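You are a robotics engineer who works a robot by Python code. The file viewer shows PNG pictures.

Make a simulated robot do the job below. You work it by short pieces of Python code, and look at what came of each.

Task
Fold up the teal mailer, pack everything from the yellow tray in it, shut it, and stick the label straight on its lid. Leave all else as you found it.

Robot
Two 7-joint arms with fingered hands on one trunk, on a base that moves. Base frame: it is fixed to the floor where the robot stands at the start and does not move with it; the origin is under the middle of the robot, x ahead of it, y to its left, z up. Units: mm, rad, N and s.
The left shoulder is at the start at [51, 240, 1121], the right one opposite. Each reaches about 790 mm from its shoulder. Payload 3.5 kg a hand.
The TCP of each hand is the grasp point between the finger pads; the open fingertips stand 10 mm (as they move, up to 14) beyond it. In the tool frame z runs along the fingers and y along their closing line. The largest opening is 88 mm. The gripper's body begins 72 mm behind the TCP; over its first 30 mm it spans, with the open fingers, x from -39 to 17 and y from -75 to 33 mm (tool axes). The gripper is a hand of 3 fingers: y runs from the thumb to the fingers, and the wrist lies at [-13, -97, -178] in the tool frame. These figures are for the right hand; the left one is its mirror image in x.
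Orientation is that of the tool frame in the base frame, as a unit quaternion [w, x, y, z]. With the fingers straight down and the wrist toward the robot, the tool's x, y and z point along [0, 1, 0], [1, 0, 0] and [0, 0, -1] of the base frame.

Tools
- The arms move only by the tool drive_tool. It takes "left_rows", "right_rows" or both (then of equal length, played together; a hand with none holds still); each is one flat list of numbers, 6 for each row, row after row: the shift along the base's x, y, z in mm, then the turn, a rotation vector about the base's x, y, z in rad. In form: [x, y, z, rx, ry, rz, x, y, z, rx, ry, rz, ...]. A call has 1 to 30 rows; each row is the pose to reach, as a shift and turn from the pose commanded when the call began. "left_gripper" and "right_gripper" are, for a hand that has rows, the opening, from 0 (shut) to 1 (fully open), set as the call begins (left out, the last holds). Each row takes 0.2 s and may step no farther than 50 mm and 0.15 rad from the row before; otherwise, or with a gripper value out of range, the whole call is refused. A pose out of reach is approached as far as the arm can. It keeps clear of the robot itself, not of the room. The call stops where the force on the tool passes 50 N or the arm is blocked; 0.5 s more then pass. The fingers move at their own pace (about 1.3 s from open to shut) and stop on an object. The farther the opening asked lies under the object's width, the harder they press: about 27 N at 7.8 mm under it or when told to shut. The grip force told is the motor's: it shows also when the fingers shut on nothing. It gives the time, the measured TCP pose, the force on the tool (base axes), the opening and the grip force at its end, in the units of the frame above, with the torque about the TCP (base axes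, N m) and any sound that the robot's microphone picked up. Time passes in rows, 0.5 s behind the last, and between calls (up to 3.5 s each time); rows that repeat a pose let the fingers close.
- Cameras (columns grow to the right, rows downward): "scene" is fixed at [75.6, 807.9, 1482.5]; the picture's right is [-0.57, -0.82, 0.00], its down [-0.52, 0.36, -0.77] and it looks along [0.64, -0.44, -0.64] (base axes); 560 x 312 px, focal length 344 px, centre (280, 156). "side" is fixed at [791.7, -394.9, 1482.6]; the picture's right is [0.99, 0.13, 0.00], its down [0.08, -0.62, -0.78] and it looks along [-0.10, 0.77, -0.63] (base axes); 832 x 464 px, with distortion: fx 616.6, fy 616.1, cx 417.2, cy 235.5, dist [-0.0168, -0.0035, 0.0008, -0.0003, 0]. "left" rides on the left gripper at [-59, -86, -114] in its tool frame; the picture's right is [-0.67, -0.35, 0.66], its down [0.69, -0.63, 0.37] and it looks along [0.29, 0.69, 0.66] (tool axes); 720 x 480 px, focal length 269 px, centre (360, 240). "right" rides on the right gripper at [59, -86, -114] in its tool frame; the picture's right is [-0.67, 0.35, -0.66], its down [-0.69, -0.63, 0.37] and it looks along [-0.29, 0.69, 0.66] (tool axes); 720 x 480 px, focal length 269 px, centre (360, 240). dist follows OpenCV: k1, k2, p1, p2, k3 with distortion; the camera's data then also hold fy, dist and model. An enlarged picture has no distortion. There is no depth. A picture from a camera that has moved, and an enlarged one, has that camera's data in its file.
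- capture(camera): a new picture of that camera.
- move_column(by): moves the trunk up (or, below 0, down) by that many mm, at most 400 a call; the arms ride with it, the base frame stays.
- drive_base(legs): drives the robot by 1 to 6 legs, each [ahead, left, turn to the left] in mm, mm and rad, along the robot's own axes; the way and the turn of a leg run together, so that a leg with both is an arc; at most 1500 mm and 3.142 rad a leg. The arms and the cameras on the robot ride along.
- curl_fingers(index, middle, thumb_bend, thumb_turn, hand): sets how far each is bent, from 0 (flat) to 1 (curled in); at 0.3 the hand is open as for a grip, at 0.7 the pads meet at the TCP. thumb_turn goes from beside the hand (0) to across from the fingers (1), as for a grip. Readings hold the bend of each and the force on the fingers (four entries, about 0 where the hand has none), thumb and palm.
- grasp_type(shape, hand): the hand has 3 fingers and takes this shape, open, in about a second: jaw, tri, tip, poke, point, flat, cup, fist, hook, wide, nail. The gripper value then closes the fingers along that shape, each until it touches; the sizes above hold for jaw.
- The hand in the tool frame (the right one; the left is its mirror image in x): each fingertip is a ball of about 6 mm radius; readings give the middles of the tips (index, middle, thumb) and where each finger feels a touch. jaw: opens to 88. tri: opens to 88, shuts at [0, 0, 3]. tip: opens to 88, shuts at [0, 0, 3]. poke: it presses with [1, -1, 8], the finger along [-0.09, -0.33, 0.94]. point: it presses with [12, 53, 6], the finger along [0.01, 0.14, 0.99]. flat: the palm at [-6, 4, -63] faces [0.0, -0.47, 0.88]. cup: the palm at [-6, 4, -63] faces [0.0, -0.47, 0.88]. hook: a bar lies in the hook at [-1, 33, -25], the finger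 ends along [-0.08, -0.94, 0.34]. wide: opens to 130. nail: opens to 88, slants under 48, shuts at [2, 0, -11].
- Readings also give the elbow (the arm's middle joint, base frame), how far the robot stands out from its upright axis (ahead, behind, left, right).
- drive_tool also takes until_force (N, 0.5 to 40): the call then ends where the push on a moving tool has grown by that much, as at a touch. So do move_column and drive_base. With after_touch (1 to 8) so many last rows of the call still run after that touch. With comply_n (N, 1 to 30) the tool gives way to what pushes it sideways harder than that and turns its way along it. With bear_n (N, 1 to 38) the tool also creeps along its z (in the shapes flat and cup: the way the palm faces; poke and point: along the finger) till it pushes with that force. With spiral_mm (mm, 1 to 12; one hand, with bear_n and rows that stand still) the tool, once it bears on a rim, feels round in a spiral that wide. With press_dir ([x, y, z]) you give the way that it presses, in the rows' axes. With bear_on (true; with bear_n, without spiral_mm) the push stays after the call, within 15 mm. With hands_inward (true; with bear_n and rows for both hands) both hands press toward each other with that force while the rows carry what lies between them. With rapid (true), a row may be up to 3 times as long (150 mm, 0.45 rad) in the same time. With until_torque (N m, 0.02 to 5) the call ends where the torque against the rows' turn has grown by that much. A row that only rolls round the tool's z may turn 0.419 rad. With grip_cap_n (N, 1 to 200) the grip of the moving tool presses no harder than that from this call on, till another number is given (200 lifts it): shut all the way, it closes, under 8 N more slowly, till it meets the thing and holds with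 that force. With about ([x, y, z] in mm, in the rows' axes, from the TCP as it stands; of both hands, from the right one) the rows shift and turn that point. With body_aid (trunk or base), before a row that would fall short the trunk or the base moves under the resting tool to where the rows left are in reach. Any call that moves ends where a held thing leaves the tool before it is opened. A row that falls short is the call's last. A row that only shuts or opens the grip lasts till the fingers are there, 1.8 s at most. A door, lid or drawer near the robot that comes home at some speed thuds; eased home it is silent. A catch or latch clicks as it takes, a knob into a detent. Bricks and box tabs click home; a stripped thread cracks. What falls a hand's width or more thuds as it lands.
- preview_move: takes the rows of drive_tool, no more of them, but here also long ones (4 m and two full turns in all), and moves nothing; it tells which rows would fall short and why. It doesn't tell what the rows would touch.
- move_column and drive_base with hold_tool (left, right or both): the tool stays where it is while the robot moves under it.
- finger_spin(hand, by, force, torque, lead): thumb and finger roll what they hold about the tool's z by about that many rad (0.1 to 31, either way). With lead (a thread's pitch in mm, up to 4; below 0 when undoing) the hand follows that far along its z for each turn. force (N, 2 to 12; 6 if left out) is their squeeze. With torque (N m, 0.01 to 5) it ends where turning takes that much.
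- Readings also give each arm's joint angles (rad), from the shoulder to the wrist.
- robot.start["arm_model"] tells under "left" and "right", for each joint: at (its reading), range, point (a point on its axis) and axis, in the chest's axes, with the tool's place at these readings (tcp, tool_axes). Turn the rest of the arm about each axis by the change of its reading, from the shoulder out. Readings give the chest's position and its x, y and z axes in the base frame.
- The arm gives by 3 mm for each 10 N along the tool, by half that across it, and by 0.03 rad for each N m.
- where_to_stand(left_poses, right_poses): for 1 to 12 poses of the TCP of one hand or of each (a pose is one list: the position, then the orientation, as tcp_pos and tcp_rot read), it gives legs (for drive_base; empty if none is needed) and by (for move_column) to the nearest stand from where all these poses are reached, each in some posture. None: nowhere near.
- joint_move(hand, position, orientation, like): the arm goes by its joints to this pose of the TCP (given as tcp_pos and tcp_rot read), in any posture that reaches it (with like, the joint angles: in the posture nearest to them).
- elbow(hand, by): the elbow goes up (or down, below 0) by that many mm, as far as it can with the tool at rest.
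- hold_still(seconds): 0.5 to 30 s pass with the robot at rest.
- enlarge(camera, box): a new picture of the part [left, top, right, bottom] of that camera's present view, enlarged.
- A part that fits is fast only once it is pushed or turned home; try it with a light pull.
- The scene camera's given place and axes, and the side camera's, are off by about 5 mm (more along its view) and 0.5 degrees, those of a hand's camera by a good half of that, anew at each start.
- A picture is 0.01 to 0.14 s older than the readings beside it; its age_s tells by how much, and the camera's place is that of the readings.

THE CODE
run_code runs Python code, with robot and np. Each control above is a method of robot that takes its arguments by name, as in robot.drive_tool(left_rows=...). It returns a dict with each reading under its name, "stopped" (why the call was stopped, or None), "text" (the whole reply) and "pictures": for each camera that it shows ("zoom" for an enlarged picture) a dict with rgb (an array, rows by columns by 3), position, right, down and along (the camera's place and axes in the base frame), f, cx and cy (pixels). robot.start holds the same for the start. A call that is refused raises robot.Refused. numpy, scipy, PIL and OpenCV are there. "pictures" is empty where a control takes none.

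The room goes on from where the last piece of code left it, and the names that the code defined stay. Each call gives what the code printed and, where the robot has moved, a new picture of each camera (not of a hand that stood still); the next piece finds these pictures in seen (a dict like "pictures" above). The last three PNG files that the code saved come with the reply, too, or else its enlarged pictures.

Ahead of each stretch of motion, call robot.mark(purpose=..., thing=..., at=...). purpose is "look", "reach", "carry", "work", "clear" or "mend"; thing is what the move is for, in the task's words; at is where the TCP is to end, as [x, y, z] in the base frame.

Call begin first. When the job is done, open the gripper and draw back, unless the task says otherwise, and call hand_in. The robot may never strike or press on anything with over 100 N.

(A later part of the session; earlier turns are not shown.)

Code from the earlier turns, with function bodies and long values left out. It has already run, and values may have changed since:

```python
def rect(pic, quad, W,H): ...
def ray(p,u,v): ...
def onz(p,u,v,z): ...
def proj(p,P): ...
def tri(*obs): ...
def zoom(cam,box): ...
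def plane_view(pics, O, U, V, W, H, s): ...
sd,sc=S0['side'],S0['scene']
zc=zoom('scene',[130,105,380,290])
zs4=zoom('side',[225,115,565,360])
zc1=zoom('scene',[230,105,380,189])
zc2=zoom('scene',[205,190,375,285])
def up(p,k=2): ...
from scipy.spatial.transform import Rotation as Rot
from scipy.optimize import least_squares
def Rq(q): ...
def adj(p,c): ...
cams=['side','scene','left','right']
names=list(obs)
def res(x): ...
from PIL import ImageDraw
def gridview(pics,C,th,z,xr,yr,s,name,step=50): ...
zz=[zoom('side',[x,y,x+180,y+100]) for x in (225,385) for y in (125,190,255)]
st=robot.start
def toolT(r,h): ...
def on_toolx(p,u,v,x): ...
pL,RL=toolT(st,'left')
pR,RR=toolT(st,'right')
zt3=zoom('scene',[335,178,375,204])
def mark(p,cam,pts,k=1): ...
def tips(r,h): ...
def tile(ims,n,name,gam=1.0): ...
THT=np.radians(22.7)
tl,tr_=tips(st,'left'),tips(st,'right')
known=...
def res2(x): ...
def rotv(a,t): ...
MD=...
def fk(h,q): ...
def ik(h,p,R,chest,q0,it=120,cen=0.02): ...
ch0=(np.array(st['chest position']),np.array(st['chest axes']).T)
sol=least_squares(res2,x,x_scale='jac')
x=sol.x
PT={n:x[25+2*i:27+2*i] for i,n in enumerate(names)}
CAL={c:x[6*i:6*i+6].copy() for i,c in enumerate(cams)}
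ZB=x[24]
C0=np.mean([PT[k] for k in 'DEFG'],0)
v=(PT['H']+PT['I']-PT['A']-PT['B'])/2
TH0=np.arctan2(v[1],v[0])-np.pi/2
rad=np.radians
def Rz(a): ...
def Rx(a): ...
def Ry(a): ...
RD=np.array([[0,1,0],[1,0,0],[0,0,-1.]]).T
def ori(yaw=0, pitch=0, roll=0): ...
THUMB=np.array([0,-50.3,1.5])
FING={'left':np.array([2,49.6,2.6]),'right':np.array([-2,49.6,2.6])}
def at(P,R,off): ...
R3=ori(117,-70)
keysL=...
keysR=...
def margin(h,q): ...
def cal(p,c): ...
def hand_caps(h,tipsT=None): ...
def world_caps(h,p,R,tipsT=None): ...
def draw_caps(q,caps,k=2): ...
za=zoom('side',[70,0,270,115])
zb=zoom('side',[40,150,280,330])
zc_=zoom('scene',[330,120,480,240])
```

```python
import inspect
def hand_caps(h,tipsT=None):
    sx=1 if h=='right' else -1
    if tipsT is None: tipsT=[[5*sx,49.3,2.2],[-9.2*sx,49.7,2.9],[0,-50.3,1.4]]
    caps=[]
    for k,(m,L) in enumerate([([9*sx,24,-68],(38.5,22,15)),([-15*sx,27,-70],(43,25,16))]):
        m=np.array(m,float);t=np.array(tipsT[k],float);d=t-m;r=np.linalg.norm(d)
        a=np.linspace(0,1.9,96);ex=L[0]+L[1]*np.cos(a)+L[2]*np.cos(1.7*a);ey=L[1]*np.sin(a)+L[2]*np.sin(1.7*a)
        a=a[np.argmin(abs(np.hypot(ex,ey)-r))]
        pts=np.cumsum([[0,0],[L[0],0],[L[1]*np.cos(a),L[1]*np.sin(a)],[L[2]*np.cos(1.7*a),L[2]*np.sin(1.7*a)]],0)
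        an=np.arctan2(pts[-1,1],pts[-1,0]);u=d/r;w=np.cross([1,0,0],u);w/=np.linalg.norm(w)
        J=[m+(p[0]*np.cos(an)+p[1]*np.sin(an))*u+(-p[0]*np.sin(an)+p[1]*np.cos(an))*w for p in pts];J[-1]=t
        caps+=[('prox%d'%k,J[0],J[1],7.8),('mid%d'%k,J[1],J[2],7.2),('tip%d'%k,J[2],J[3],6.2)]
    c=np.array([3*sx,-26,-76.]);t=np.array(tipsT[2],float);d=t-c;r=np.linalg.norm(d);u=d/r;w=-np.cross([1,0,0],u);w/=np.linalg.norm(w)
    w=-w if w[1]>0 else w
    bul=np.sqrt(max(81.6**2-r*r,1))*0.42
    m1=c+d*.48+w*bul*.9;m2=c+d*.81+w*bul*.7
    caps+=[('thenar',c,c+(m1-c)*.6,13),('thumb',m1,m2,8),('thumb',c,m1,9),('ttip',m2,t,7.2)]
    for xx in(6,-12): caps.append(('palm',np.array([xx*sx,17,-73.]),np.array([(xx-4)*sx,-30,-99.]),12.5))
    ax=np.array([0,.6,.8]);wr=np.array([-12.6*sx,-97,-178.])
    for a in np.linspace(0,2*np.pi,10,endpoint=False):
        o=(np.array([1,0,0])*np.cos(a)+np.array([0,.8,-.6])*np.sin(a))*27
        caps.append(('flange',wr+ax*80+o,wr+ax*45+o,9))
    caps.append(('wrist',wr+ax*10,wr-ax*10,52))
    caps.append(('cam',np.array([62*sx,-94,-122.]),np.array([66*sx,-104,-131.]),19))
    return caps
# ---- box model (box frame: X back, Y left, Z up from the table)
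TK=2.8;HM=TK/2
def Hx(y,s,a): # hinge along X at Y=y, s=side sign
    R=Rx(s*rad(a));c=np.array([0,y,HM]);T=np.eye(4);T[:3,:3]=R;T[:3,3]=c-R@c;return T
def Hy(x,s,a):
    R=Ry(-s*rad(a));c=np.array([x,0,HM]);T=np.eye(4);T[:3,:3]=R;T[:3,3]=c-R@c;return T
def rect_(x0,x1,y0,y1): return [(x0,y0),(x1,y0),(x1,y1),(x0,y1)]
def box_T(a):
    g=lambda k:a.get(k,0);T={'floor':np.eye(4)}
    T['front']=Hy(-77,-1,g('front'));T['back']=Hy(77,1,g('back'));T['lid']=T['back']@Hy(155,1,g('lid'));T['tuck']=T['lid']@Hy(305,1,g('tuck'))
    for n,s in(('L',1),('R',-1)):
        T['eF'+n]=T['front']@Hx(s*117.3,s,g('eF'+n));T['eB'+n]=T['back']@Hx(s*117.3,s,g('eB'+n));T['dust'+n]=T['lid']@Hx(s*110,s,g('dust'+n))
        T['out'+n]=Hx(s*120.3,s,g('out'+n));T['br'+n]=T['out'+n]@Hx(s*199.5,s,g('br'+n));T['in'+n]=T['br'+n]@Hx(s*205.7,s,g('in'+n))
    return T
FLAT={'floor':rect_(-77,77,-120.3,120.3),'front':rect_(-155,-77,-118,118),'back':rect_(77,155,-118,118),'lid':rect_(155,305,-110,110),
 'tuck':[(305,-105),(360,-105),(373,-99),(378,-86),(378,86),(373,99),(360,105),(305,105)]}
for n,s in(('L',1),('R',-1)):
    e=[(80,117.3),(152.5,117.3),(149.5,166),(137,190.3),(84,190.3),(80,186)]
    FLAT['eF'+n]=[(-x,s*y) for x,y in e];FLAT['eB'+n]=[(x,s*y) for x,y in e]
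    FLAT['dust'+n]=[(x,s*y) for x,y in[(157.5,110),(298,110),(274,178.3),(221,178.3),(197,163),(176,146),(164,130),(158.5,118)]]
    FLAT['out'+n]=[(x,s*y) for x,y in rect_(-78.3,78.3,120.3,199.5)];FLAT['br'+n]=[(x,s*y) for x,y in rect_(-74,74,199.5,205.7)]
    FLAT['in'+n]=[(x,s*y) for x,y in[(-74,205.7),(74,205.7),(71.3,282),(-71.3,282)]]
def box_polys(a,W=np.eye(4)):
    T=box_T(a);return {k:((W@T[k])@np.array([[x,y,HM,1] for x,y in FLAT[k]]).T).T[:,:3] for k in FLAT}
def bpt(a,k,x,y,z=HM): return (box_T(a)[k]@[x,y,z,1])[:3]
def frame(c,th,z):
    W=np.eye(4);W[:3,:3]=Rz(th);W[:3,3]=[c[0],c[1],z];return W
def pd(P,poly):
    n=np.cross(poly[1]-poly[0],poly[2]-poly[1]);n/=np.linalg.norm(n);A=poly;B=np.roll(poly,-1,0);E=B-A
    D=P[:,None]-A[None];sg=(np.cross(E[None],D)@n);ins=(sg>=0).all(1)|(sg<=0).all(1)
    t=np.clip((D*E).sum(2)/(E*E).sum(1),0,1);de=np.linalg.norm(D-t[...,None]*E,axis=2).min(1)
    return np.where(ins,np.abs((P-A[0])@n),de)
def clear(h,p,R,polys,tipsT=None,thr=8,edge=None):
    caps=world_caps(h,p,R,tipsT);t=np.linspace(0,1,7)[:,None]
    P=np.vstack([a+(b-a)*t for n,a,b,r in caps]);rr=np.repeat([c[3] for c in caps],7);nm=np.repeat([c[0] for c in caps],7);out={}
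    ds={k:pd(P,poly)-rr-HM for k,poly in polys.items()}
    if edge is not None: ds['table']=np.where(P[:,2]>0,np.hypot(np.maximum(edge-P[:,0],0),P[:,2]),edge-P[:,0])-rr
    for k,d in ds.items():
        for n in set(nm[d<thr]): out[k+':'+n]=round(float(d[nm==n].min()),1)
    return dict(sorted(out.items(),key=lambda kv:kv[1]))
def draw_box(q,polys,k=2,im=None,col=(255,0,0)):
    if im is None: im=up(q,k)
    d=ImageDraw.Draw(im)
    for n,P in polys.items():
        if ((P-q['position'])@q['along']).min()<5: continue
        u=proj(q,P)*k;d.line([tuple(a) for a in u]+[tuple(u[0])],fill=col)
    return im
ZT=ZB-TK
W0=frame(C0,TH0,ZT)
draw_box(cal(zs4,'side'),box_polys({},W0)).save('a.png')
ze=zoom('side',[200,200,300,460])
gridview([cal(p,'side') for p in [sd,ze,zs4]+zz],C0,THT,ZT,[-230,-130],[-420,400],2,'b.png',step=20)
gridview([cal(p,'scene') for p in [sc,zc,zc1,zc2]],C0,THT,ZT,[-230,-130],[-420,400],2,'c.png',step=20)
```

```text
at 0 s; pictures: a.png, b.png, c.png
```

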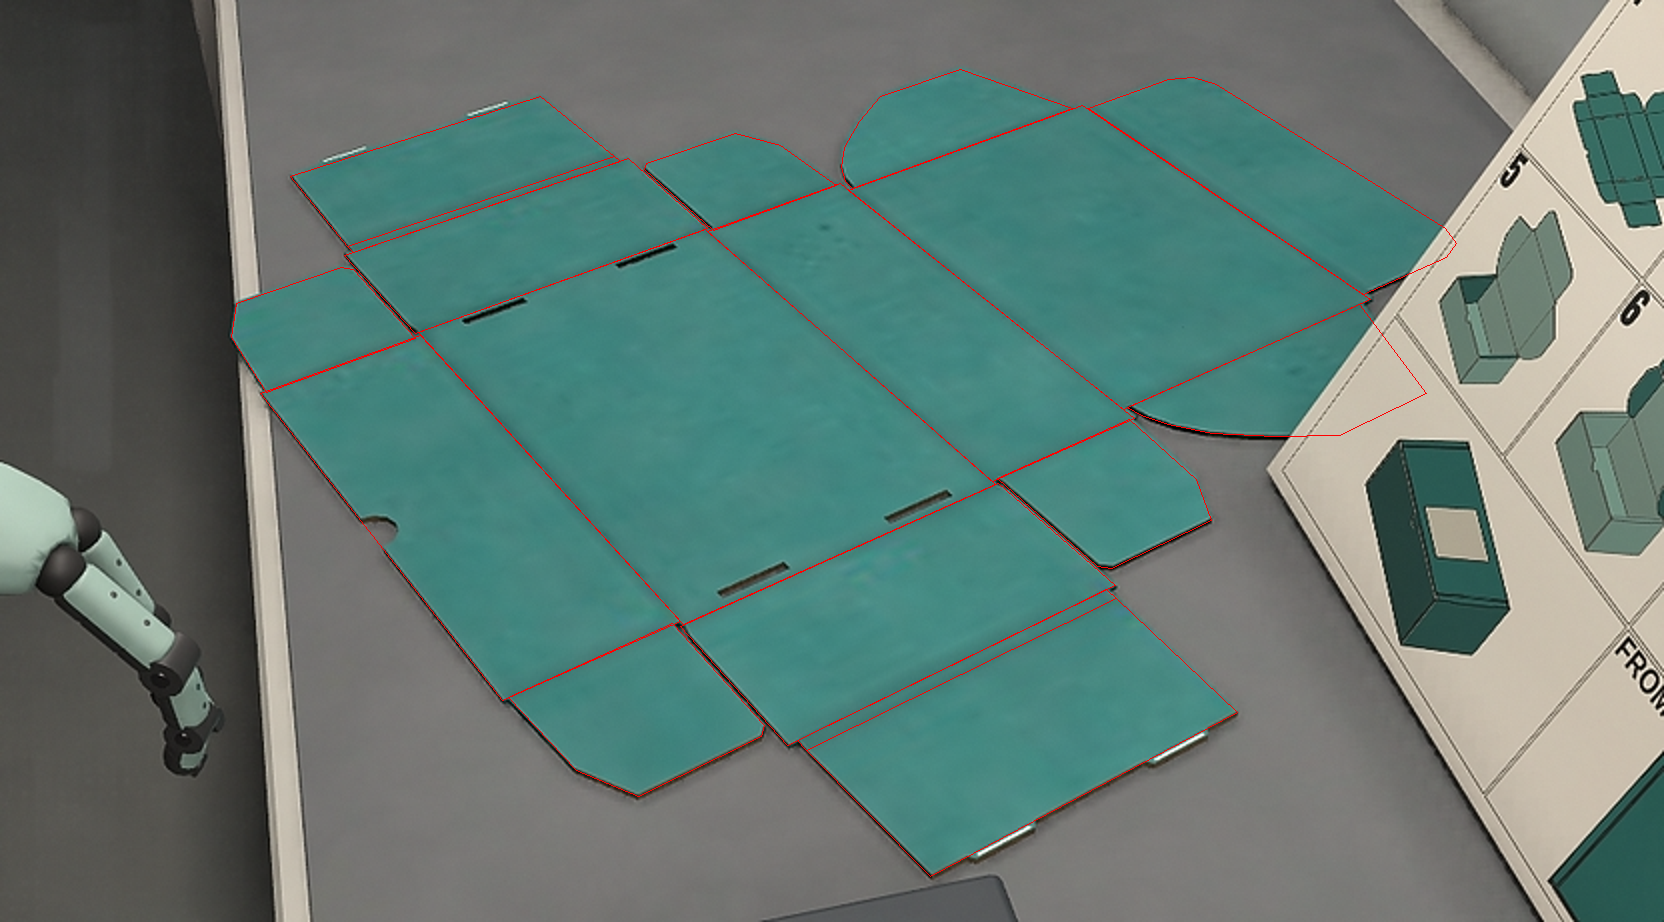

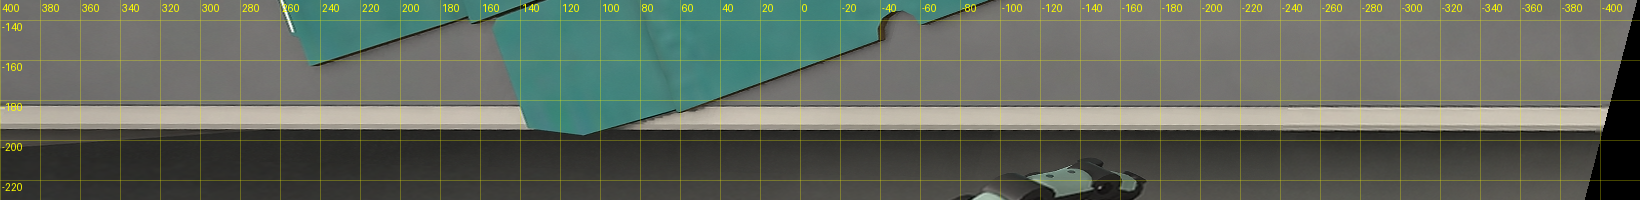

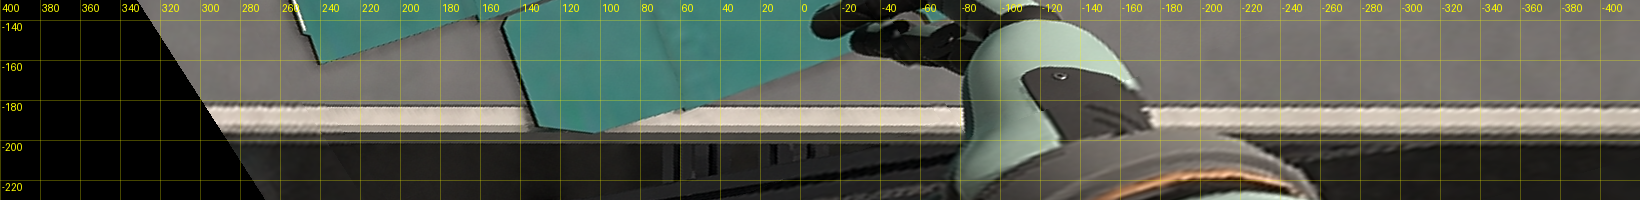

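```python
THT=rad(22.66)
OB=C0+Rz(THT)[:2,:2]@[-145,45]
WF=frame(OB,THT,ZT)      # work frame in world (camera) coordinates
DR=np.eye(4)             # world -> reading frame
last=dict(st)
def F(): return DR@WF
def toF(p,R=None):
    Fi=np.linalg.inv(F());pp=Fi[:3,:3]@p+Fi[:3,3]
    return pp if R is None else (pp,Fi[:3,:3]@R)
def fromF(p,R=None):
    f=F();pp=f[:3,:3]@np.asarray(p,float)+f[:3,3]
    return pp if R is None else (pp,f[:3,:3]@R)
def cur(h): return toF(*toolT(last,h))
def ypr(R):
    M=R@RD.T;a=Rot.from_matrix(M).as_euler('ZXY',degrees=True);return np.array([a[0],-a[2],a[1]]).round(1)
def show(r=None,hs=('left','right')):
    r=r or last;print('t',r.get('time_s'),'stopped:',r.get('stopped'),{k:v for k,v in r.items() if 'sound' in k or 'heard' in k})
    for h in hs:
        p,R=toF(*toolT(last,h));f=F()[:3,:3].T@last[h+'_wrist_force']
        print(' ',h,'tcp',p.round(1),'ypr',ypr(R),'F',f.round(1),'w',last[h+'_gripper_width'],'gf',last[h+'_gripper_force'],'ff',last[h+'_finger forces'],'q',np.round(last[h+'_joint angles'],2))
        print('     tips',[list((p+R@t).round(1)) for t in np.array(last[h+'_fingertips'])].__repr__().replace('np.float64',''))
def upd(r):
    global last;last={**last,**r};return r
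def mk(purpose,thing,p): robot.mark(purpose=purpose,thing=thing,at=[round(float(a),1) for a in fromF(p)])
def drive_to(xy,th):
    x0,y0,h0=last['robot x, y, heading'];P=fromF([xy[0],xy[1],0])[:2];H=np.arctan2(F()[1,0],F()[0,0])+th
    d=Rz(-h0)[:2,:2]@(P-[x0,y0]);t=H-h0
    V=np.eye(2) if abs(t)<1e-4 else np.array([[np.sin(t),-(1-np.cos(t))],[1-np.cos(t),np.sin(t)]])/t
    a=np.linalg.solve(V,d);return [[float(a[0]),float(a[1]),float(t)]]
legs=drive_to([-500,0],0);print(legs)
mk('reach','teal mailer',[185,-40,8])
r=upd(robot.drive_base(legs=legs));print(r['text']);show()
```

```text
[[18.16382182808731, 198.54568229490621, 0.38749160850191505]]
time_s: 2.0
left_tcp_pos: [94.5, 738.7, 1036.0]
left_tcp_rot: [0.003, 0.561, 0.828, -0.002]
left_wrist_force: [0.0, 0.1, -0.1]
left_ft_torque: [-0.02, 0.0, 0.0]
left_gripper_width: 87.6
left_gripper_force: 0.0
left_shape: jaw
left_bend: [0.3, 0.3, 0.3, 0.97]
left_finger forces: [0.0, 0.1, 0.0, 0.0, 0.1, 0.0]
left_fingertips: [[-5.2, 49.2, 2.4], [9.4, 50.1, 2.8], [0.0, -50.3, 1.5]]
left_joint angles: [-0.546, 1.216, 1.21, 2.302, 2.094, -1.766, 0.857]
left_elbow: [-244.6, 675.4, 1071.8]
right_tcp_pos: [382.4, 435.7, 983.4]
right_tcp_rot: [0.001, 0.561, 0.828, -0.002]
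right_wrist_force: [-1.2, 0.6, -0.6]
right_ft_torque: [-0.02, 0.01, 0.02]
right_gripper_width: 87.6
right_gripper_force: 0.1
right_shape: jaw
right_bend: [0.3, 0.3, 0.3, 0.97]
right_finger forces: [0.0, 0.1, 0.0, 0.0, 0.1, 0.0]
right_fingertips: [[5.0, 49.2, 1.9], [-9.2, 49.3, 3.0], [-0.5, -50.3, 1.3]]
right_joint angles: [2.129, 0.513, -1.621, 1.847, -2.356, 1.597, -1.747]
right_elbow: [396.4, 133.0, 1256.5]
trunk travel left (down, up): [-200.0, 255.0]
robot x, y, heading: [-17.5, 196.3, 0.373]
stands out: [526.0, 264.0, 588.0, 298.0]
chest position: [0.1, 211.7, 1121.7]
chest axes: [[0.9149, 0.3647, -0.1731], [-0.3709, 0.9287, -0.0038], [0.1594, 0.0677, 0.9849]]
t 2.0 stopped: None {}
  left tcp [-181.   457.2  176.5] ypr [-0.9  0.  -0.4] F [ 0.   0.1 -0.1] w 87.6 gf 0.0 ff [0.0, 0.1, 0.0, 0.0, 0.1, 0.0] q [-0.55  1.22  1.21  2.3   2.09 -1.77  0.86]
     tips [[(-131.9), (451.2), (174.1)], [(-130.8), (465.8), (173.6)], [(-231.3), (457.9), (175.0)]]
  right tcp [-32.1  66.6 123.9] ypr [-0.9 -0.1 -0.2] F [-0.9  1.  -0.6] w 87.6 gf 0.1 ff [0.0, 0.1, 0.0, 0.0, 0.1, 0.0] q [ 2.13  0.51 -1.62  1.85 -2.36  1.6  -1.75]
     tips [[(17.2), (70.9), (121.8)], [(17.1), (56.7), (120.8)], [(-82.4), (66.9), (122.7)]]
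at 2 s; pictures: scene, right, left, side
```

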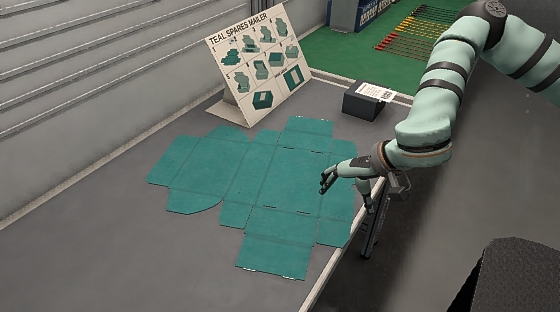

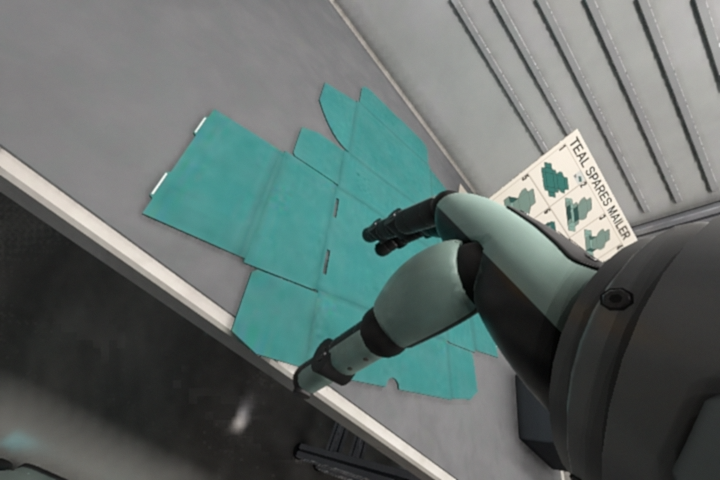

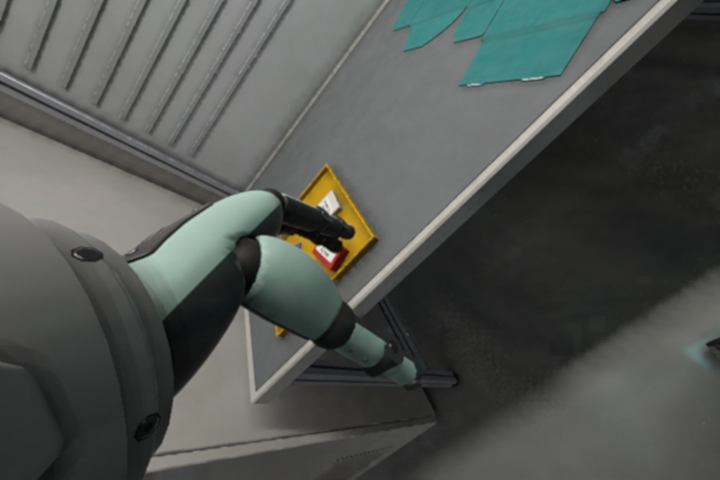

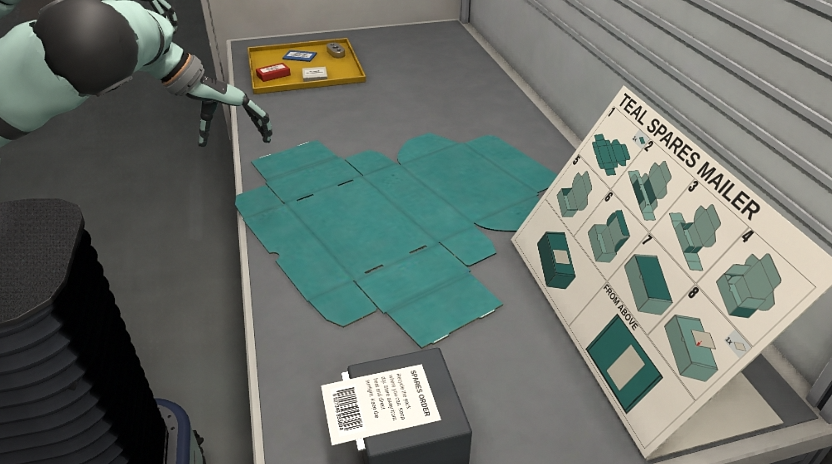

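```python
def calR(p,c):
    q=adj(p,CAL[c])
    if c in('side','scene'):
        q['position']=DR[:3,:3]@q['position']+DR[:3,3]
        for k in('right','down','along'): q[k]=DR[:3,:3]@q[k]
    return q
# hand camera corrections, kept in the tool frame
HC={}
for h in('left','right'):
    p_,R_=toolT(st,h);HC[h]=np.r_[R_.T@CAL[h][:3],R_.T@CAL[h][3:]]
def camF(p,c):
    "picture with corrected camera, in the work frame"
    if c in('side','scene'): q=calR(p,c)
    else:
        R_=toolT(last,c)[1];q=adj(p,np.r_[R_@HC[c][:3],R_@HC[c][3:]])
    Fi=np.linalg.inv(F());q['position']=Fi[:3,:3]@q['position']+Fi[:3,3]
    for k in('right','down','along'): q[k]=Fi[:3,:3]@q[k]
    return q
BASEP={'side':sd,'scene':sc}
def snap(c): return camF(robot.capture(camera=c)['pictures'][c],c)
def zoomF(c,P,half):
    "zoom round a point of the work frame; half = half width in mm"
    b=camF(BASEP[c],c) if c in BASEP else snap(c)
    u,v=proj(b,P);H,W=b['rgb'].shape[:2];r=half*b['f']/((np.asarray(P)-b['position'])@b['along']);r=max(r,W/14)
    rv=r*H/W;box=[max(0,u-r),max(0,v-rv),min(W,u+r),min(H,v+rv)]
    return camF(zoom(c,box),c)
def tipsF(h): p,R=cur(h);return [p+R@np.array(t) for t in last[h+'_fingertips']]
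def mark_tips(q,hs,k=1,im=None):
    if im is None: im=up(q,k)
    d=ImageDraw.Draw(im)
    for h in hs:
        for P,r in zip(tipsF(h),(6,6.2,7.2)):
            u,v=proj(q,P)*k;rr=r*q['f']*k/((P-q['position'])@q['along'])
            d.ellipse([u-rr,v-rr,u+rr,v+rr],outline=(255,0,0));d.line([u-3,v,u+3,v],fill=(255,0,0));d.line([u,v-3,u,v+3],fill=(255,0,0))
    return im
pc=cur('right')[0]
qa=zoomF('side',pc,75);qb=zoomF('scene',pc,75)
tile([mark_tips(qa,['right'],2)],1,'a.png',.7);tile([mark_tips(qb,['right'],3)],1,'b.png',.7)
WB=np.linalg.inv(WF)@W0
qr=camF(zoom('right',[100,70,520,410]),'right')
draw_box(qr,box_polys({},WB)).save('c.png')
```

```text
at 2 s; pictures: a.png, b.png, c.png
```

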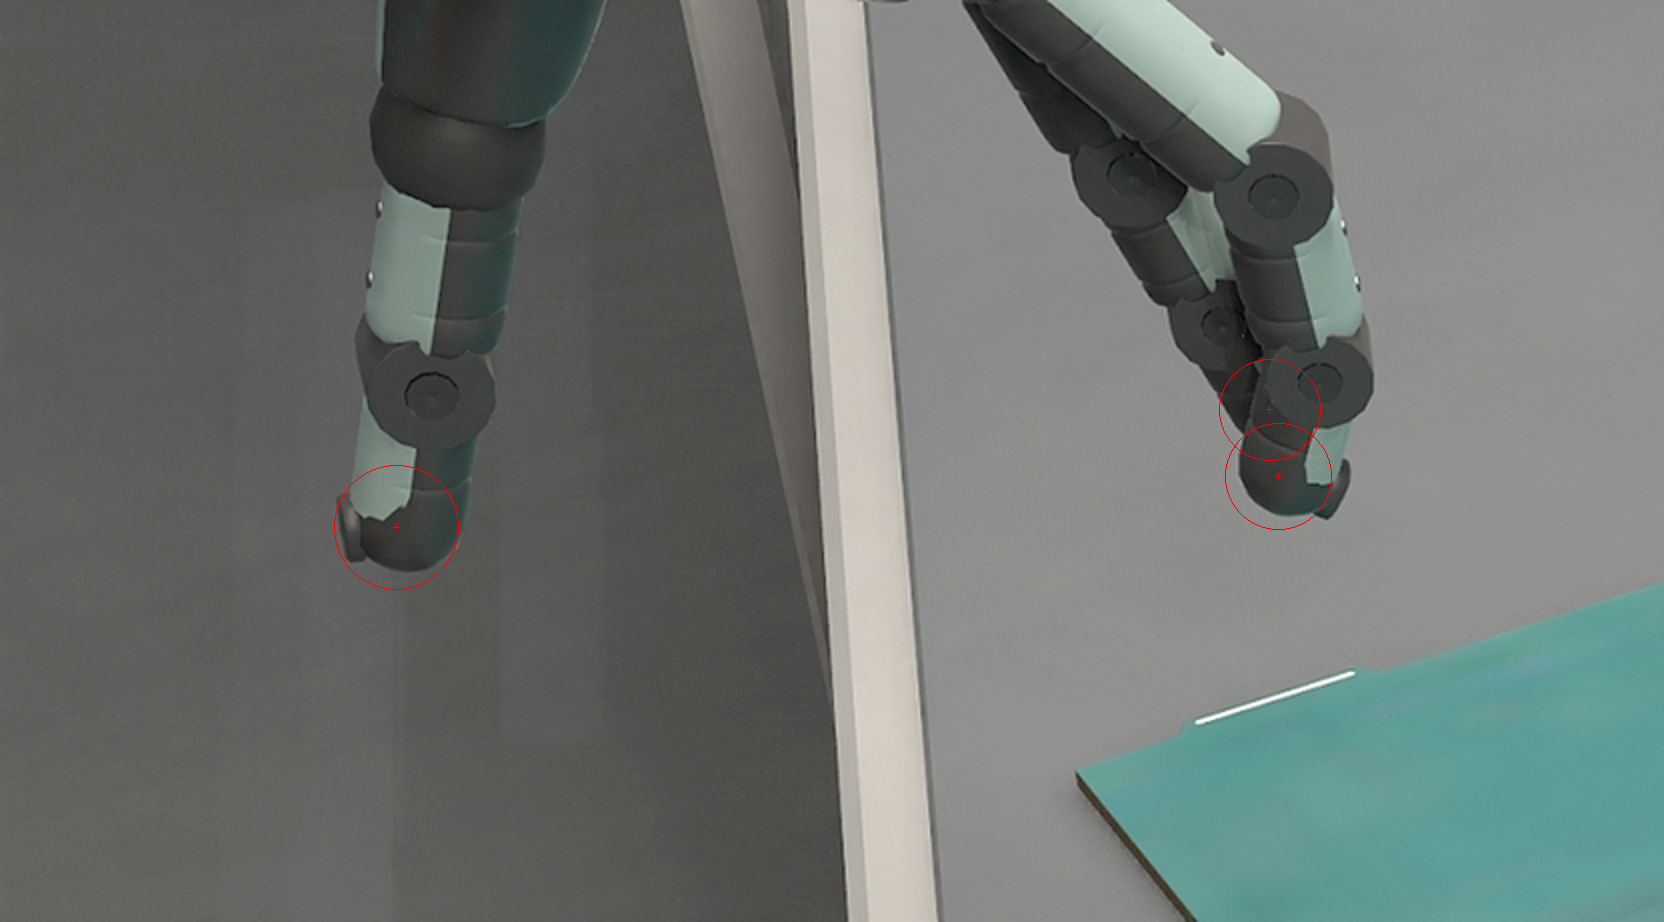

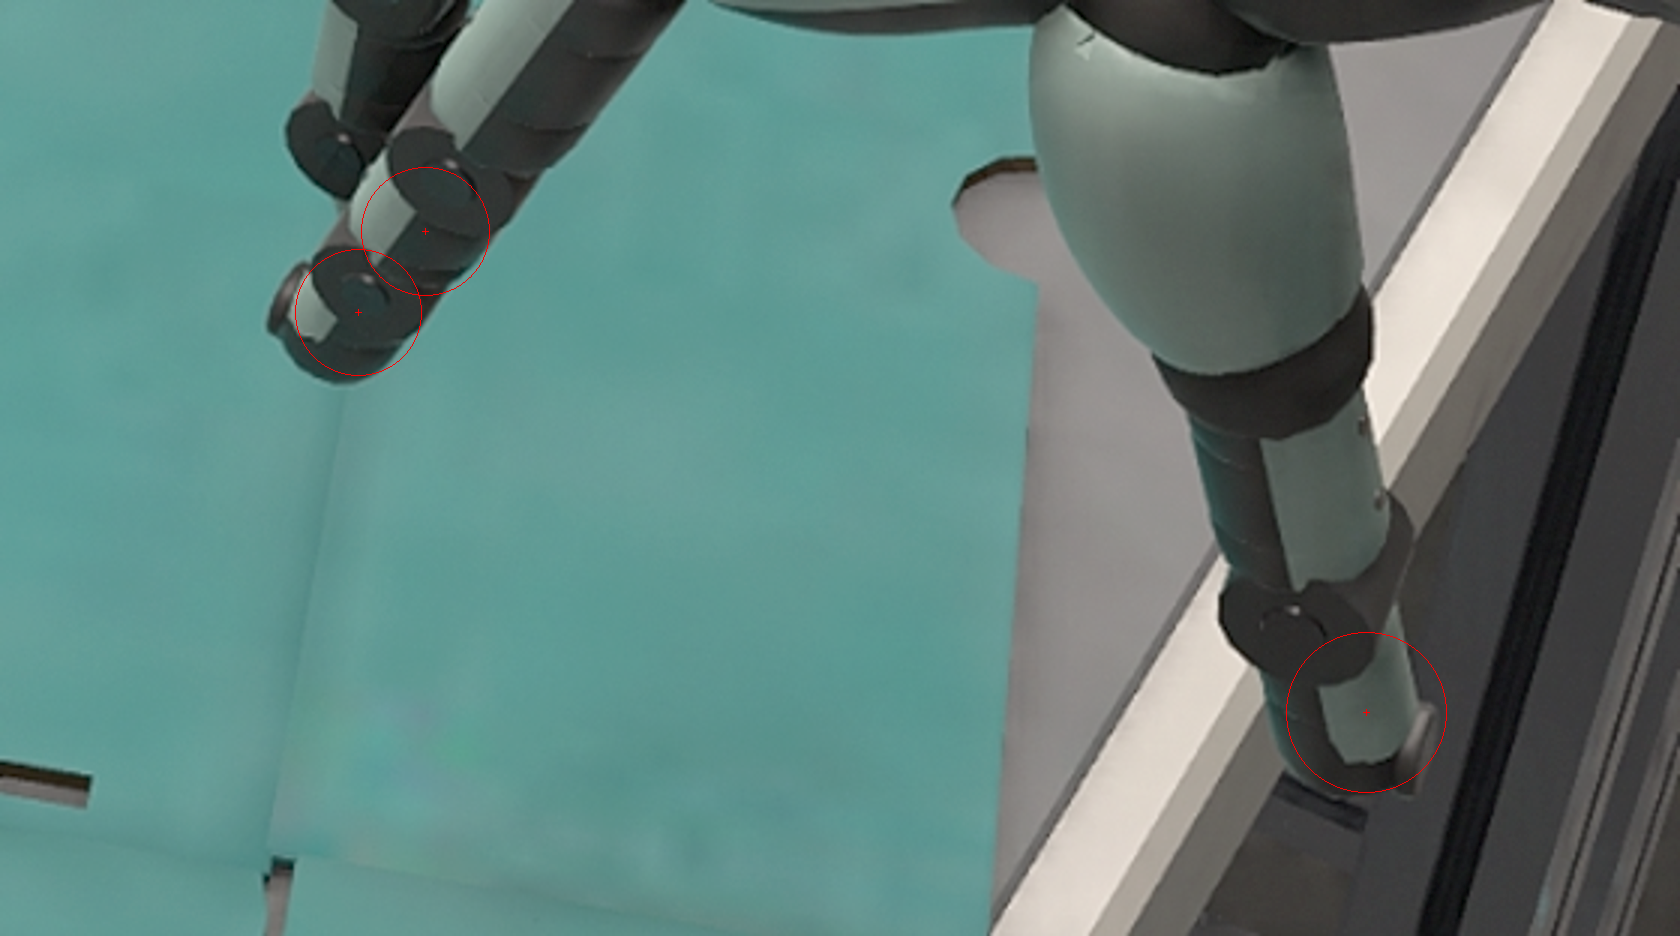

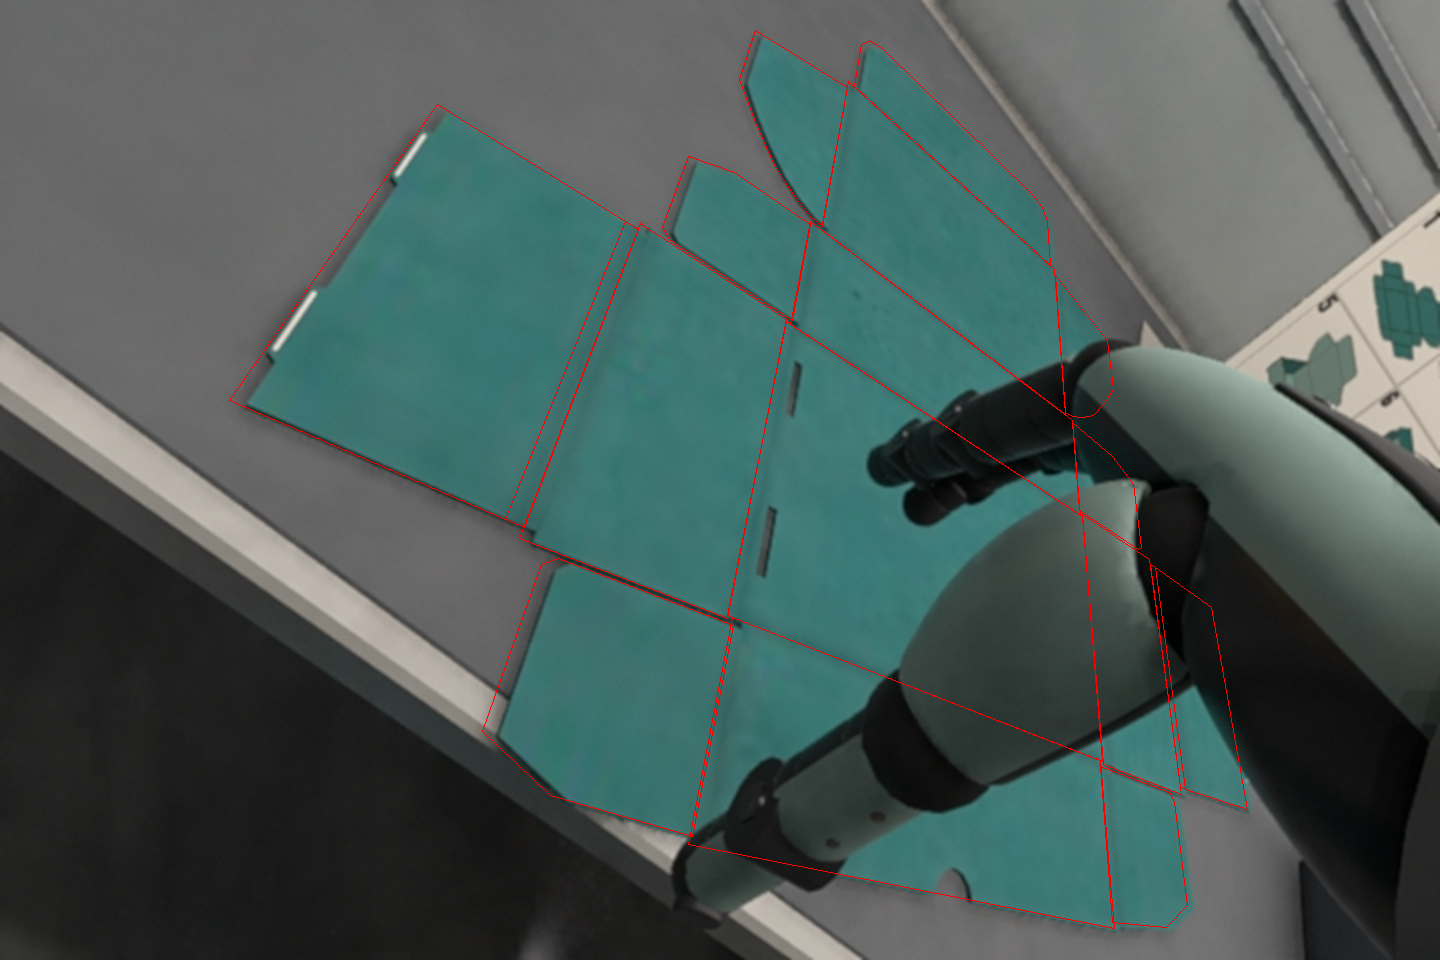

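```python
def moveCam(q,T):
    q=dict(q);q['position']=T[:3,:3]@q['position']+T[:3,3]
    for k in('right','down','along'): q[k]=T[:3,:3]@q[k]
    return q
def driftT(d,c):  # small planar motion about point c
    T=np.eye(4);T[:3,:3]=Rz(d[2]);c=np.r_[c[:2],0];T[:3,3]=c-T[:3,:3]@c+[d[0],d[1],0];return T
tF=tipsF('right');Wp={n:(np.linalg.inv(WF)@np.r_[PT[n],ZB,1])[:3] for n in PT}
o1=[(qa,410/2,513/2,tF[2]),(qa,1290/2,465/2,tF[1]),(qb,343/3,322/3,tF[0]),(qb,1343/3,722/3,tF[2])]
o2=[(247,404,'H'),(447,113,'I'),(766,542,'F'),(794,389,'G'),(497,735,'L')]
def rs(d):
    T=driftT(d[:3],[0,0]);r=[]   # T: true work frame -> frame as now read
    for q,u,v,P in o1:
        q2=moveCam(q,T);k=q['f']/((P-q['position'])@q['along']);r+=list((proj(q2,P)-[u,v])/k/.6)
    for u,v,n in o2: r+=list((proj(adj(qr,d[3:]),T[:3,:3]@Wp[n]+T[:3,3])-[u/2,v/2])/1.0)
    return np.r_[r,d[3:6]/1.5,d[6:]/.002,d[2]/.01]
s_=least_squares(rs,np.zeros(9),x_scale='jac');print(s_.x,s_.fun.round(1))
Tn=driftT(s_.x[:3],[0,0]);Rt=cur('right')[1];HC['right']=HC['right']+np.r_[Rt.T@s_.x[3:6],Rt.T@s_.x[6:]]
DR=DR@WF@Tn@np.linalg.inv(WF)
show();print(WB[:3,3],np.degrees(np.arctan2(WB[1,0],WB[0,0])))
# ---- motion helpers
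def slerp(R0,R1,t): return Rot.from_rotvec(Rot.from_matrix(R1@R0.T).as_rotvec()*t).as_matrix()@R0
def resample(poses,v=35,w=0.13,n=None,smooth=True):
    "poses: list of (p,R) incl. start -> rows at even pace"
    P=np.array([p for p,R in poses]);d=[max(np.linalg.norm(P[i+1]-P[i])/v,np.linalg.norm(Rot.from_matrix(poses[i+1][1]@poses[i][1].T).as_rotvec())/w,1e-6) for i in range(len(P)-1)]
    s=np.r_[0,np.cumsum(d)];n=n or max(1,int(np.ceil(s[-1]-1e-6)));out=[]
    for t in np.linspace(0,s[-1],n+1)[1:]:
        i=min(np.searchsorted(s,t,'right')-1,len(d)-1);f=(t-s[i])/d[i];out.append((P[i]+(P[i+1]-P[i])*f,slerp(poses[i][1],poses[i+1][1],f)))
    return out
def rounded(poses,r=25):
    "round the corners of a polyline of poses"
    out=[poses[0]]
    for i in range(1,len(poses)-1):
        (a,A),(b,B),(c,C)=poses[i-1:i+2];fa=min(.45,r/max(np.linalg.norm(a-b),1e-6));fc=min(.45,r/max(np.linalg.norm(c-b),1e-6))
        a2,A2=b+(a-b)*fa,slerp(B,A,fa);c2,C2=b+(c-b)*fc,slerp(B,C,fc)
        for t in np.linspace(0,1,6): out.append(((1-t)**2*a2+2*t*(1-t)*b+t*t*c2,slerp(slerp(A2,B,t),slerp(B,C2,t),t)))
    return out+[poses[-1]]
def plan(h,ways,v=35,w=0.13,r=25,n=None,start=None): return resample(rounded([start or cur(h)]+[(np.array(p,float),R) for p,R in ways],r),v,w,n)
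def torows(h,seq,base=None):
    p0,R0=base or cur(h);f=F()[:3,:3];rows=[]
    for p,R in seq: rows+=list(f@(p-p0))+list(f@Rot.from_matrix(R@R0.T).as_rotvec())
    return [round(float(a),4) for a in rows]
def pad(s,n): return list(s)+[s[-1]]*(n-len(s))
def go(left=None,right=None,lg=None,rg=None,base={},quiet=False,**kw):
    n=max(len(s) for s in(left,right) if s);a={}
    if left: a['left_rows']=torows('left',pad(left,n),base.get('left'))
    if right: a['right_rows']=torows('right',pad(right,n),base.get('right'))
    if lg is not None:a['left_gripper']=lg
    if rg is not None:a['right_gripper']=rg
    r=upd(robot.drive_tool(**a,**kw))
    extra=[l for l in r['text'].split('\n') if not any(l.startswith(k) for k in('left_','right_','time_s','trunk','robot x','stands','chest')) or 'touch' in l or 'mean' in l]
    print('rows',n,extra)
    if not quiet: show(r)
    return r
def pv(left=None,right=None):
    n=max(len(s) for s in(left,right) if s);a={}
    if left: a['left_rows']=torows('left',pad(left,n))
    if right: a['right_rows']=torows('right',pad(right,n))
    print('preview',n,robot.preview_move(**a)['text'])
def inB(p,R,W=None):
    W=WB if W is None else W;return W[:3,:3]@np.array(p,float)+W[:3,3],W[:3,:3]@R
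pA0=inB([40,-55,TK+8.7+6],ori(15))
seqR=plan('right',[(pA0[0]+[0,0,45],pA0[1]),pA0]);pv(right=seqR)
seqL=plan('left',[at([-190,130,20],ori(-30,50),THUMB)]);pv(left=seqL)
```

```text
[-1.3167 -2.3325 -0.0016 -1.3597  0.6728 -0.0986  0.001   0.0001  0.0003] [-0.5  0.7 -0.4  0.  -1.1  0.1  0.3  0.1 -0.3  0.6  1.4 -0.8 -1.1 -0.8 -0.6 -0.5  0.1  0.9 -0.9  0.4 -0.1  0.5  0.1  0.1 -0.2]
t 2.0 stopped: None {}
  left tcp [-180.4  459.2  176.5] ypr [-0.8  0.  -0.4] F [ 0.   0.1 -0.1] w 87.6 gf 0.0 ff [0.0, 0.1, 0.0, 0.0, 0.1, 0.0] q [-0.55  1.22  1.21  2.3   2.09 -1.77  0.86]
     tips [[(-131.3), (453.3), (174.1)], [(-130.2), (467.9), (173.6)], [(-230.7), (459.9), (175.0)]]
  right tcp [-30.8  68.9 123.9] ypr [-0.8 -0.1 -0.2] F [-0.9  1.  -0.6] w 87.6 gf 0.1 ff [0.0, 0.1, 0.0, 0.0, 0.1, 0.0] q [ 2.13  0.51 -1.62  1.85 -2.36  1.6  -1.75]
     tips [[(18.4), (73.2), (121.8)], [(18.3), (59.0), (120.8)], [(-81.2), (69.1), (122.7)]]
[145. -45.   0.] 19.917025583028714
preview 10 right hand would fall short: row 8, 9, 10 (row 8: joint 7 at its end (1 is at the shoulder); short by 5.0 mm and 0.017 rad; another posture of the arm reaches the last pose; with body_aid the robot looks for a place from which the rows are in reach)
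right fingertips at the last pose, as now bent (base frame): [[678.0, 425.0, 877.0], [690.0, 419.0, 876.0], [629.0, 339.0, 878.0]]
preview 11 left hand would fall short: row 3, 4, 5, 6, 7, 8, 9, 10, 11 (row 3: joint 1, 4 at its end (1 is at the shoulder); short by 31.0 mm and 0.087 rad; the last pose is in reach with the trunk moved by 50.0 mm; with body_aid the robot looks for a place from which the rows are in reach)
left fingertips at the last pose, as now bent (base frame): [[276.0, 414.0, 957.0], [279.0, 428.0, 958.0], [212.0, 428.0, 882.0]]
at 2 s; pictures: scene, side
```

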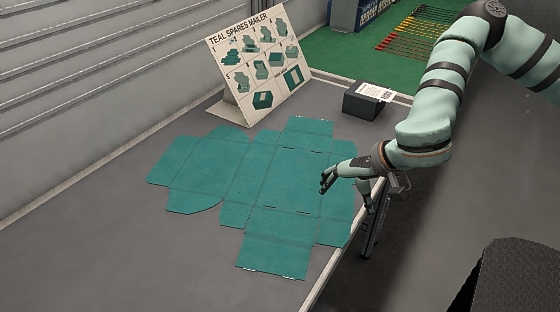

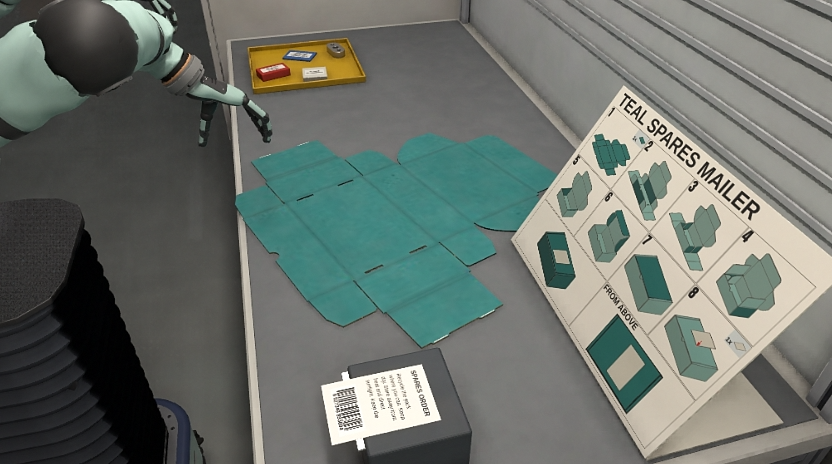

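```python
def chestF(dz=0):
    p,R=toF(np.array(last['chest position']),np.array(last['chest axes']).T);return p+[0,0,dz],R
def sols(h,p,R,dz=0,n=25,seed=0):
    rng=np.random.default_rng(seed);rg=MD[h]['rg'];out=[]
    for i in range(n):
        q0=rg[:,0]+(rg[:,1]-rg[:,0])*(.15+.7*rng.random(7));q,e1,e2,P=ik(h,p,R,chestF(dz),q0,150)
        if e1<2 and e2<.02 and not any(np.abs(q-o[0]).max()<.35 for o in out): out.append((q,margin(h,q).min(),P[3]))
    for q,m,E in sorted(out,key=lambda o:-o[1]): print('  ',q.round(2),'m',round(m,2),'elb',E.round())
def follow(h,seq,q=None,dz=0,every=1,cen=0.02):
    q=np.array(last[h+'_joint angles'] if q is None else q)
    for i,(p,R) in enumerate(seq):
        q,e1,e2,P=ik(h,p,R,chestF(dz),q,40,cen)
        if i%every==0 or i==len(seq)-1 or e1>2: print('  ',i,q.round(2),'m',margin(h,q).min().round(2),'err',round(e1),'elb',P[3].round())
    return q
print('pre');sols('right',pA0[0]+[0,0,40],pA0[1],70)
print('end');sols('right',np.array([40,-55,12.]),ori(15),70)
def fw(phi,r=66,y=60): return at(bpt({'front':phi},'front',-77-r,y,HM-8.6),ori(-30,np.interp(phi,[0,60,125],[68,50,25])),THUMB)
print('left ready');sols('left',*at([-175,75,-25],ori(-30,68),THUMB),70)
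print('left end');sols('left',*fw(120),70)
def hh(pl,pr,tl=None,tr=None):
    t=np.linspace(0,1,5)[:,None];S=[]
    for h,(p,R),tt in(('left',pl,tl),('right',pr,tr)):
        c=world_caps(h,p,R,tt);S.append((np.vstack([a+(b-a)*t for n,a,b,r in c]),np.repeat([k[3] for k in c],5),np.repeat([k[0] for k in c],5)))
    d=np.linalg.norm(S[0][0][:,None]-S[1][0][None],axis=2)-S[0][1][:,None]-S[1][1][None];i,j=np.unravel_index(d.argmin(),d.shape)
    return round(float(d.min())),str(S[0][2][i]),str(S[1][2][j])
pA=(np.array([40,-55,TK+8.7]),ori(15))
for phi in(0,20,45,70,90,115,130):
    P=box_polys({'front':phi});print(phi,clear('left',*fw(phi),P,edge=-50),hh(fw(phi),pA),clear('right',*pA,{k:P[k] for k in('front','eFR')},thr=25))
```

```text
pre
   [ 1.23  0.31 -0.42  0.84  1.16 -1.29  0.14] m 0.71 elb [-140. -247.  213.]
   [ 1.83  0.47 -2.21  0.84 -0.63  0.48  2.66] m 0.35 elb [-111. -241.  362.]
   [ 1.3  -0.14  0.71  0.84  0.31 -1.49 -0.27] m 0.26 elb [-157. -144.  206.]
   [ 1.38  0.49 -0.99  0.84 -2.15  1.03  2.8 ] m 0.2 elb [-127. -278.  259.]
end
   [ 0.83  0.45 -0.71  1.75  0.88 -1.66  1.22] m 0.76 elb [-217. -317.  123.]
   [ 1.13  0.69 -1.13  1.77  0.98 -1.42  1.49] m 0.75 elb [-170. -353.  209.]
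   [ 1.71  0.72 -1.89  1.77 -2.68  0.97 -1.75] m 0.18 elb [-124. -316.  355.]
left ready
   [-0.4   0.26 -0.51  2.05 -0.27  0.47  0.01] m 0.46 elb [-576.  306.   67.]
   [ 0.11  0.76 -1.13  2.07  0.97  1.   -1.28] m 0.44 elb [-423.  434.   88.]
   [ 0.22  0.8  -1.26  2.08 -1.51 -1.14  2.39] m 0.44 elb [-392.  441.   96.]
   [-0.56 -0.16 -0.25  2.04  2.28 -0.8  -2.06] m 0.24 elb [-602.  185.   83.]
   [ 1.2   0.52 -2.39  2.06 -0.06 -2.74 -2.98] m 0.02 elb [-160.  322.  183.]
left end
   [ 0.48  0.4  -0.55  2.2   0.51 -1.34  0.81] m 0.31 elb [-301.  335.   63.]
   [ 0.79  0.76 -0.91  2.22  0.45 -1.27  1.34] m 0.3 elb [-229.  405.  152.]
   [ 1.61  0.92 -1.84  2.23  2.74  1.25 -1.58] m 0.12 elb [-139.  381.  345.]
0 {'front:thumb': -8.8, 'front:ttip': -8.0} (62, 'tip0', 'cam') {}
20 {'front:thumb': -5.3, 'front:ttip': -4.5} (43, 'tip0', 'cam') {}
45 {'front:thumb': -0.9, 'front:ttip': -0.5} (24, 'tip0', 'cam') {}
70 {'front:ttip': 0.0, 'front:thumb': 3.3} (19, 'tip0', 'cam') {}
90 {'front:ttip': 0.1, 'front:thumb': 6.4} (28, 'mid0', 'cam') {}
115 {'front:ttip': 0.1} (43, 'palm', 'cam') {}
130 {'front:ttip': 0.1} (42, 'tip0', 'palm') {'front:thumb': 18.5, 'front:thenar': 18.6}
at 2 s; pictures: none, as the robot has not moved
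```

```python
def fw(phi,r=66,y=92): return at(bpt({'front':phi},'front',-77-r,y,HM-8.6),ori(np.interp(phi,[0,125],[-42,-25]),np.interp(phi,[0,60,125],[62,48,28])),THUMB)
pA=(np.array([40,-68,TK+8.7]),ori(22))
seq=[fw(a) for a in(-35,-20,0,20,45,70,90,115,130)]
follow('left',seq,[-0.1,0.45,-0.6,2.05,1.2,-0.5,-0.7],dz=60)
for phi in(0,20,45,70,90,115,130):
    P=box_polys({'front':phi});print(phi,clear('left',*fw(phi),P,edge=-50),hh(fw(phi),pA),clear('right',*pA,{k:P[k] for k in('front','eFR')},thr=25))
pA0=inB(pA[0]+[0,0,4],pA[1])
pre=(pA0[0]+[-45,0,95],pA0[1])
q,e1,e2,P=ik('right',*pre,chestF(60),[1.23,0.4,-0.6,1.1,1.2,-1.3,0.3],200);print(q,e1)
follow('right',[pre,pA0,((pA0[0]+pA[0])/2,pA0[1]),pA],q,dz=60)
```

```text
0 [ 0.15  0.82 -0.91  2.02  0.97  0.57 -0.79] m 0.5 err 0 elb [-403.  448.   92.]
   1 [ 0.1   0.82 -0.86  2.09  1.    0.52 -0.82] m 0.43 err 0 elb [-417.  450.   93.]
   2 [ 0.04  0.81 -0.79  2.18  1.08  0.42 -0.88] m 0.34 err 0 elb [-434.  450.   92.]
   3 [-0.23  0.37 -0.39  2.29  1.26 -0.26 -0.93] m 0.22 err 0 elb [-524.  345.   46.]
   4 [-0.21  0.18 -0.32  2.39  0.82 -0.59 -0.39] m 0.12 err 0 elb [-518.  293.   30.]
   5 [-0.04  0.18 -0.33  2.43  0.54 -0.86  0.06] m 0.09 err 0 elb [-467.  291.   19.]
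   6 [ 0.13  0.24 -0.36  2.4   0.46 -1.09  0.37] m 0.12 err 0 elb [-411.  305.   19.]
   7 [ 0.32  0.29 -0.38  2.3   0.49 -1.32  0.61] m 0.22 err 0 elb [-351.  313.   30.]
   8 [ 0.4   0.34 -0.41  2.23  0.51 -1.35  0.71] m 0.29 err 0 elb [-325.  324.   40.]
0 {'front:thumb': -8.7, 'front:ttip': -7.9, 'eFL:thumb': 6.4} (97, 'tip0', 'cam') {}
20 {'front:thumb': -7.2, 'front:ttip': -6.4} (85, 'tip0', 'cam') {}
45 {'front:thumb': -2.1, 'front:ttip': -1.4} (74, 'tip0', 'cam') {}
70 {'front:ttip': 0.0, 'front:thumb': 2.9} (72, 'tip0', 'cam') {}
90 {'front:ttip': 0.1, 'front:thumb': 6.4} (81, 'mid0', 'cam') {}
115 {'front:ttip': 0.1} (96, 'prox0', 'cam') {}
130 {'front:ttip': 0.1} (91, 'tip0', 'palm') {'front:thenar': 19.7, 'front:thumb': 19.8}
[ 1.2458  0.5681 -0.6453  1.1974  1.4925 -1.4109  0.3048] 6.74728068807265e-06
   0 [ 1.25  0.57 -0.65  1.2   1.49 -1.41  0.3 ] m 0.97 err 0 elb [-143. -316.  228.]
   1 [ 1.29  0.33 -0.58  0.63  1.4  -1.13 -0.17] m 0.59 err 0 elb [-134. -247.  218.]
   2 [ 1.04  0.52 -0.68  1.31  1.29 -1.26  0.31] m 0.92 err 0 elb [-175. -321.  167.]
   3 [ 0.9   0.59 -0.79  1.78  0.99 -1.53  1.12] m 0.73 err 0 elb [-206. -349.  142.]
at 2 s; pictures: none, as the robot has not moved
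```

```python
def quat(R): x_,y_,z_,w_=Rot.from_matrix(R).as_quat();return [float(a) for a in(w_,x_,y_,z_)]
def jm(h,p,R,like=None):
    P,RR_=fromF(p,R);a=dict(hand=h,position=[float(v) for v in P],orientation=quat(RR_))
    if like is not None:a['like']=[float(v) for v in like]
    r=upd(robot.joint_move(**a));show(r,(h,));return r
mk('reach','teal mailer',pA0[0])
r=upd(robot.move_column(by=60));show(r);print(last['chest axes'],last['chest position'])
r=jm('right',*pre,like=[1.25,0.57,-0.65,1.2,1.49,-1.41,0.3])
```

```text
t 3.4 stopped: None {}
  left tcp [-180.5  458.   235.9] ypr [-1.1 -0.3 -0.1] F [ 0.2  0.4 -0.1] w 87.6 gf 0.3 ff [0.1, 0.0, 0.0, 0.0, 0.0, 0.0] q [-0.78  1.35  1.19  2.25  2.   -1.5   0.77]
     tips [[(-131.4), (451.9), (233.2)], [(-130.2), (466.5), (232.8)], [(-230.8), (459.0), (234.7)]]
  right tcp [-30.7  67.1 184.6] ypr [-0.8 -0.  -0.2] F [ 0.3 -0.1  0.9] w 87.6 gf 0.2 ff [0.0, 0.0, 0.0, 0.0, 0.1, 0.1] q [ 2.2   0.46 -1.81  1.77 -2.16  1.33 -1.65]
     tips [[(18.5), (71.4), (182.6)], [(18.4), (57.2), (181.6)], [(-81.0), (67.3), (183.3)]]
[[0.924, 0.3685, -0.1023], [-0.3706, 0.9288, -0.0022], [0.0942, 0.0399, 0.9948]] [-18.8, 202.2, 1184.2]
t 8.0 stopped: None {}
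  right tcp [160.6 -94.9 111.4] ypr [42.   0.2 -0.2] F [ 0.5  1.2 -0.2] w 88.0 gf 0.1 ff [0.0, 0.0, 0.1, 0.0, 0.0, 0.1] q [ 1.18  0.43 -0.48  1.06  1.39 -1.47  0.2 ]
     tips [[(193.9), (-58.3), (109.6)], [(203.4), (-68.7), (108.5)], [(123.6), (-129.0), (109.9)]]
at 8 s; pictures: scene, right, left, side
```

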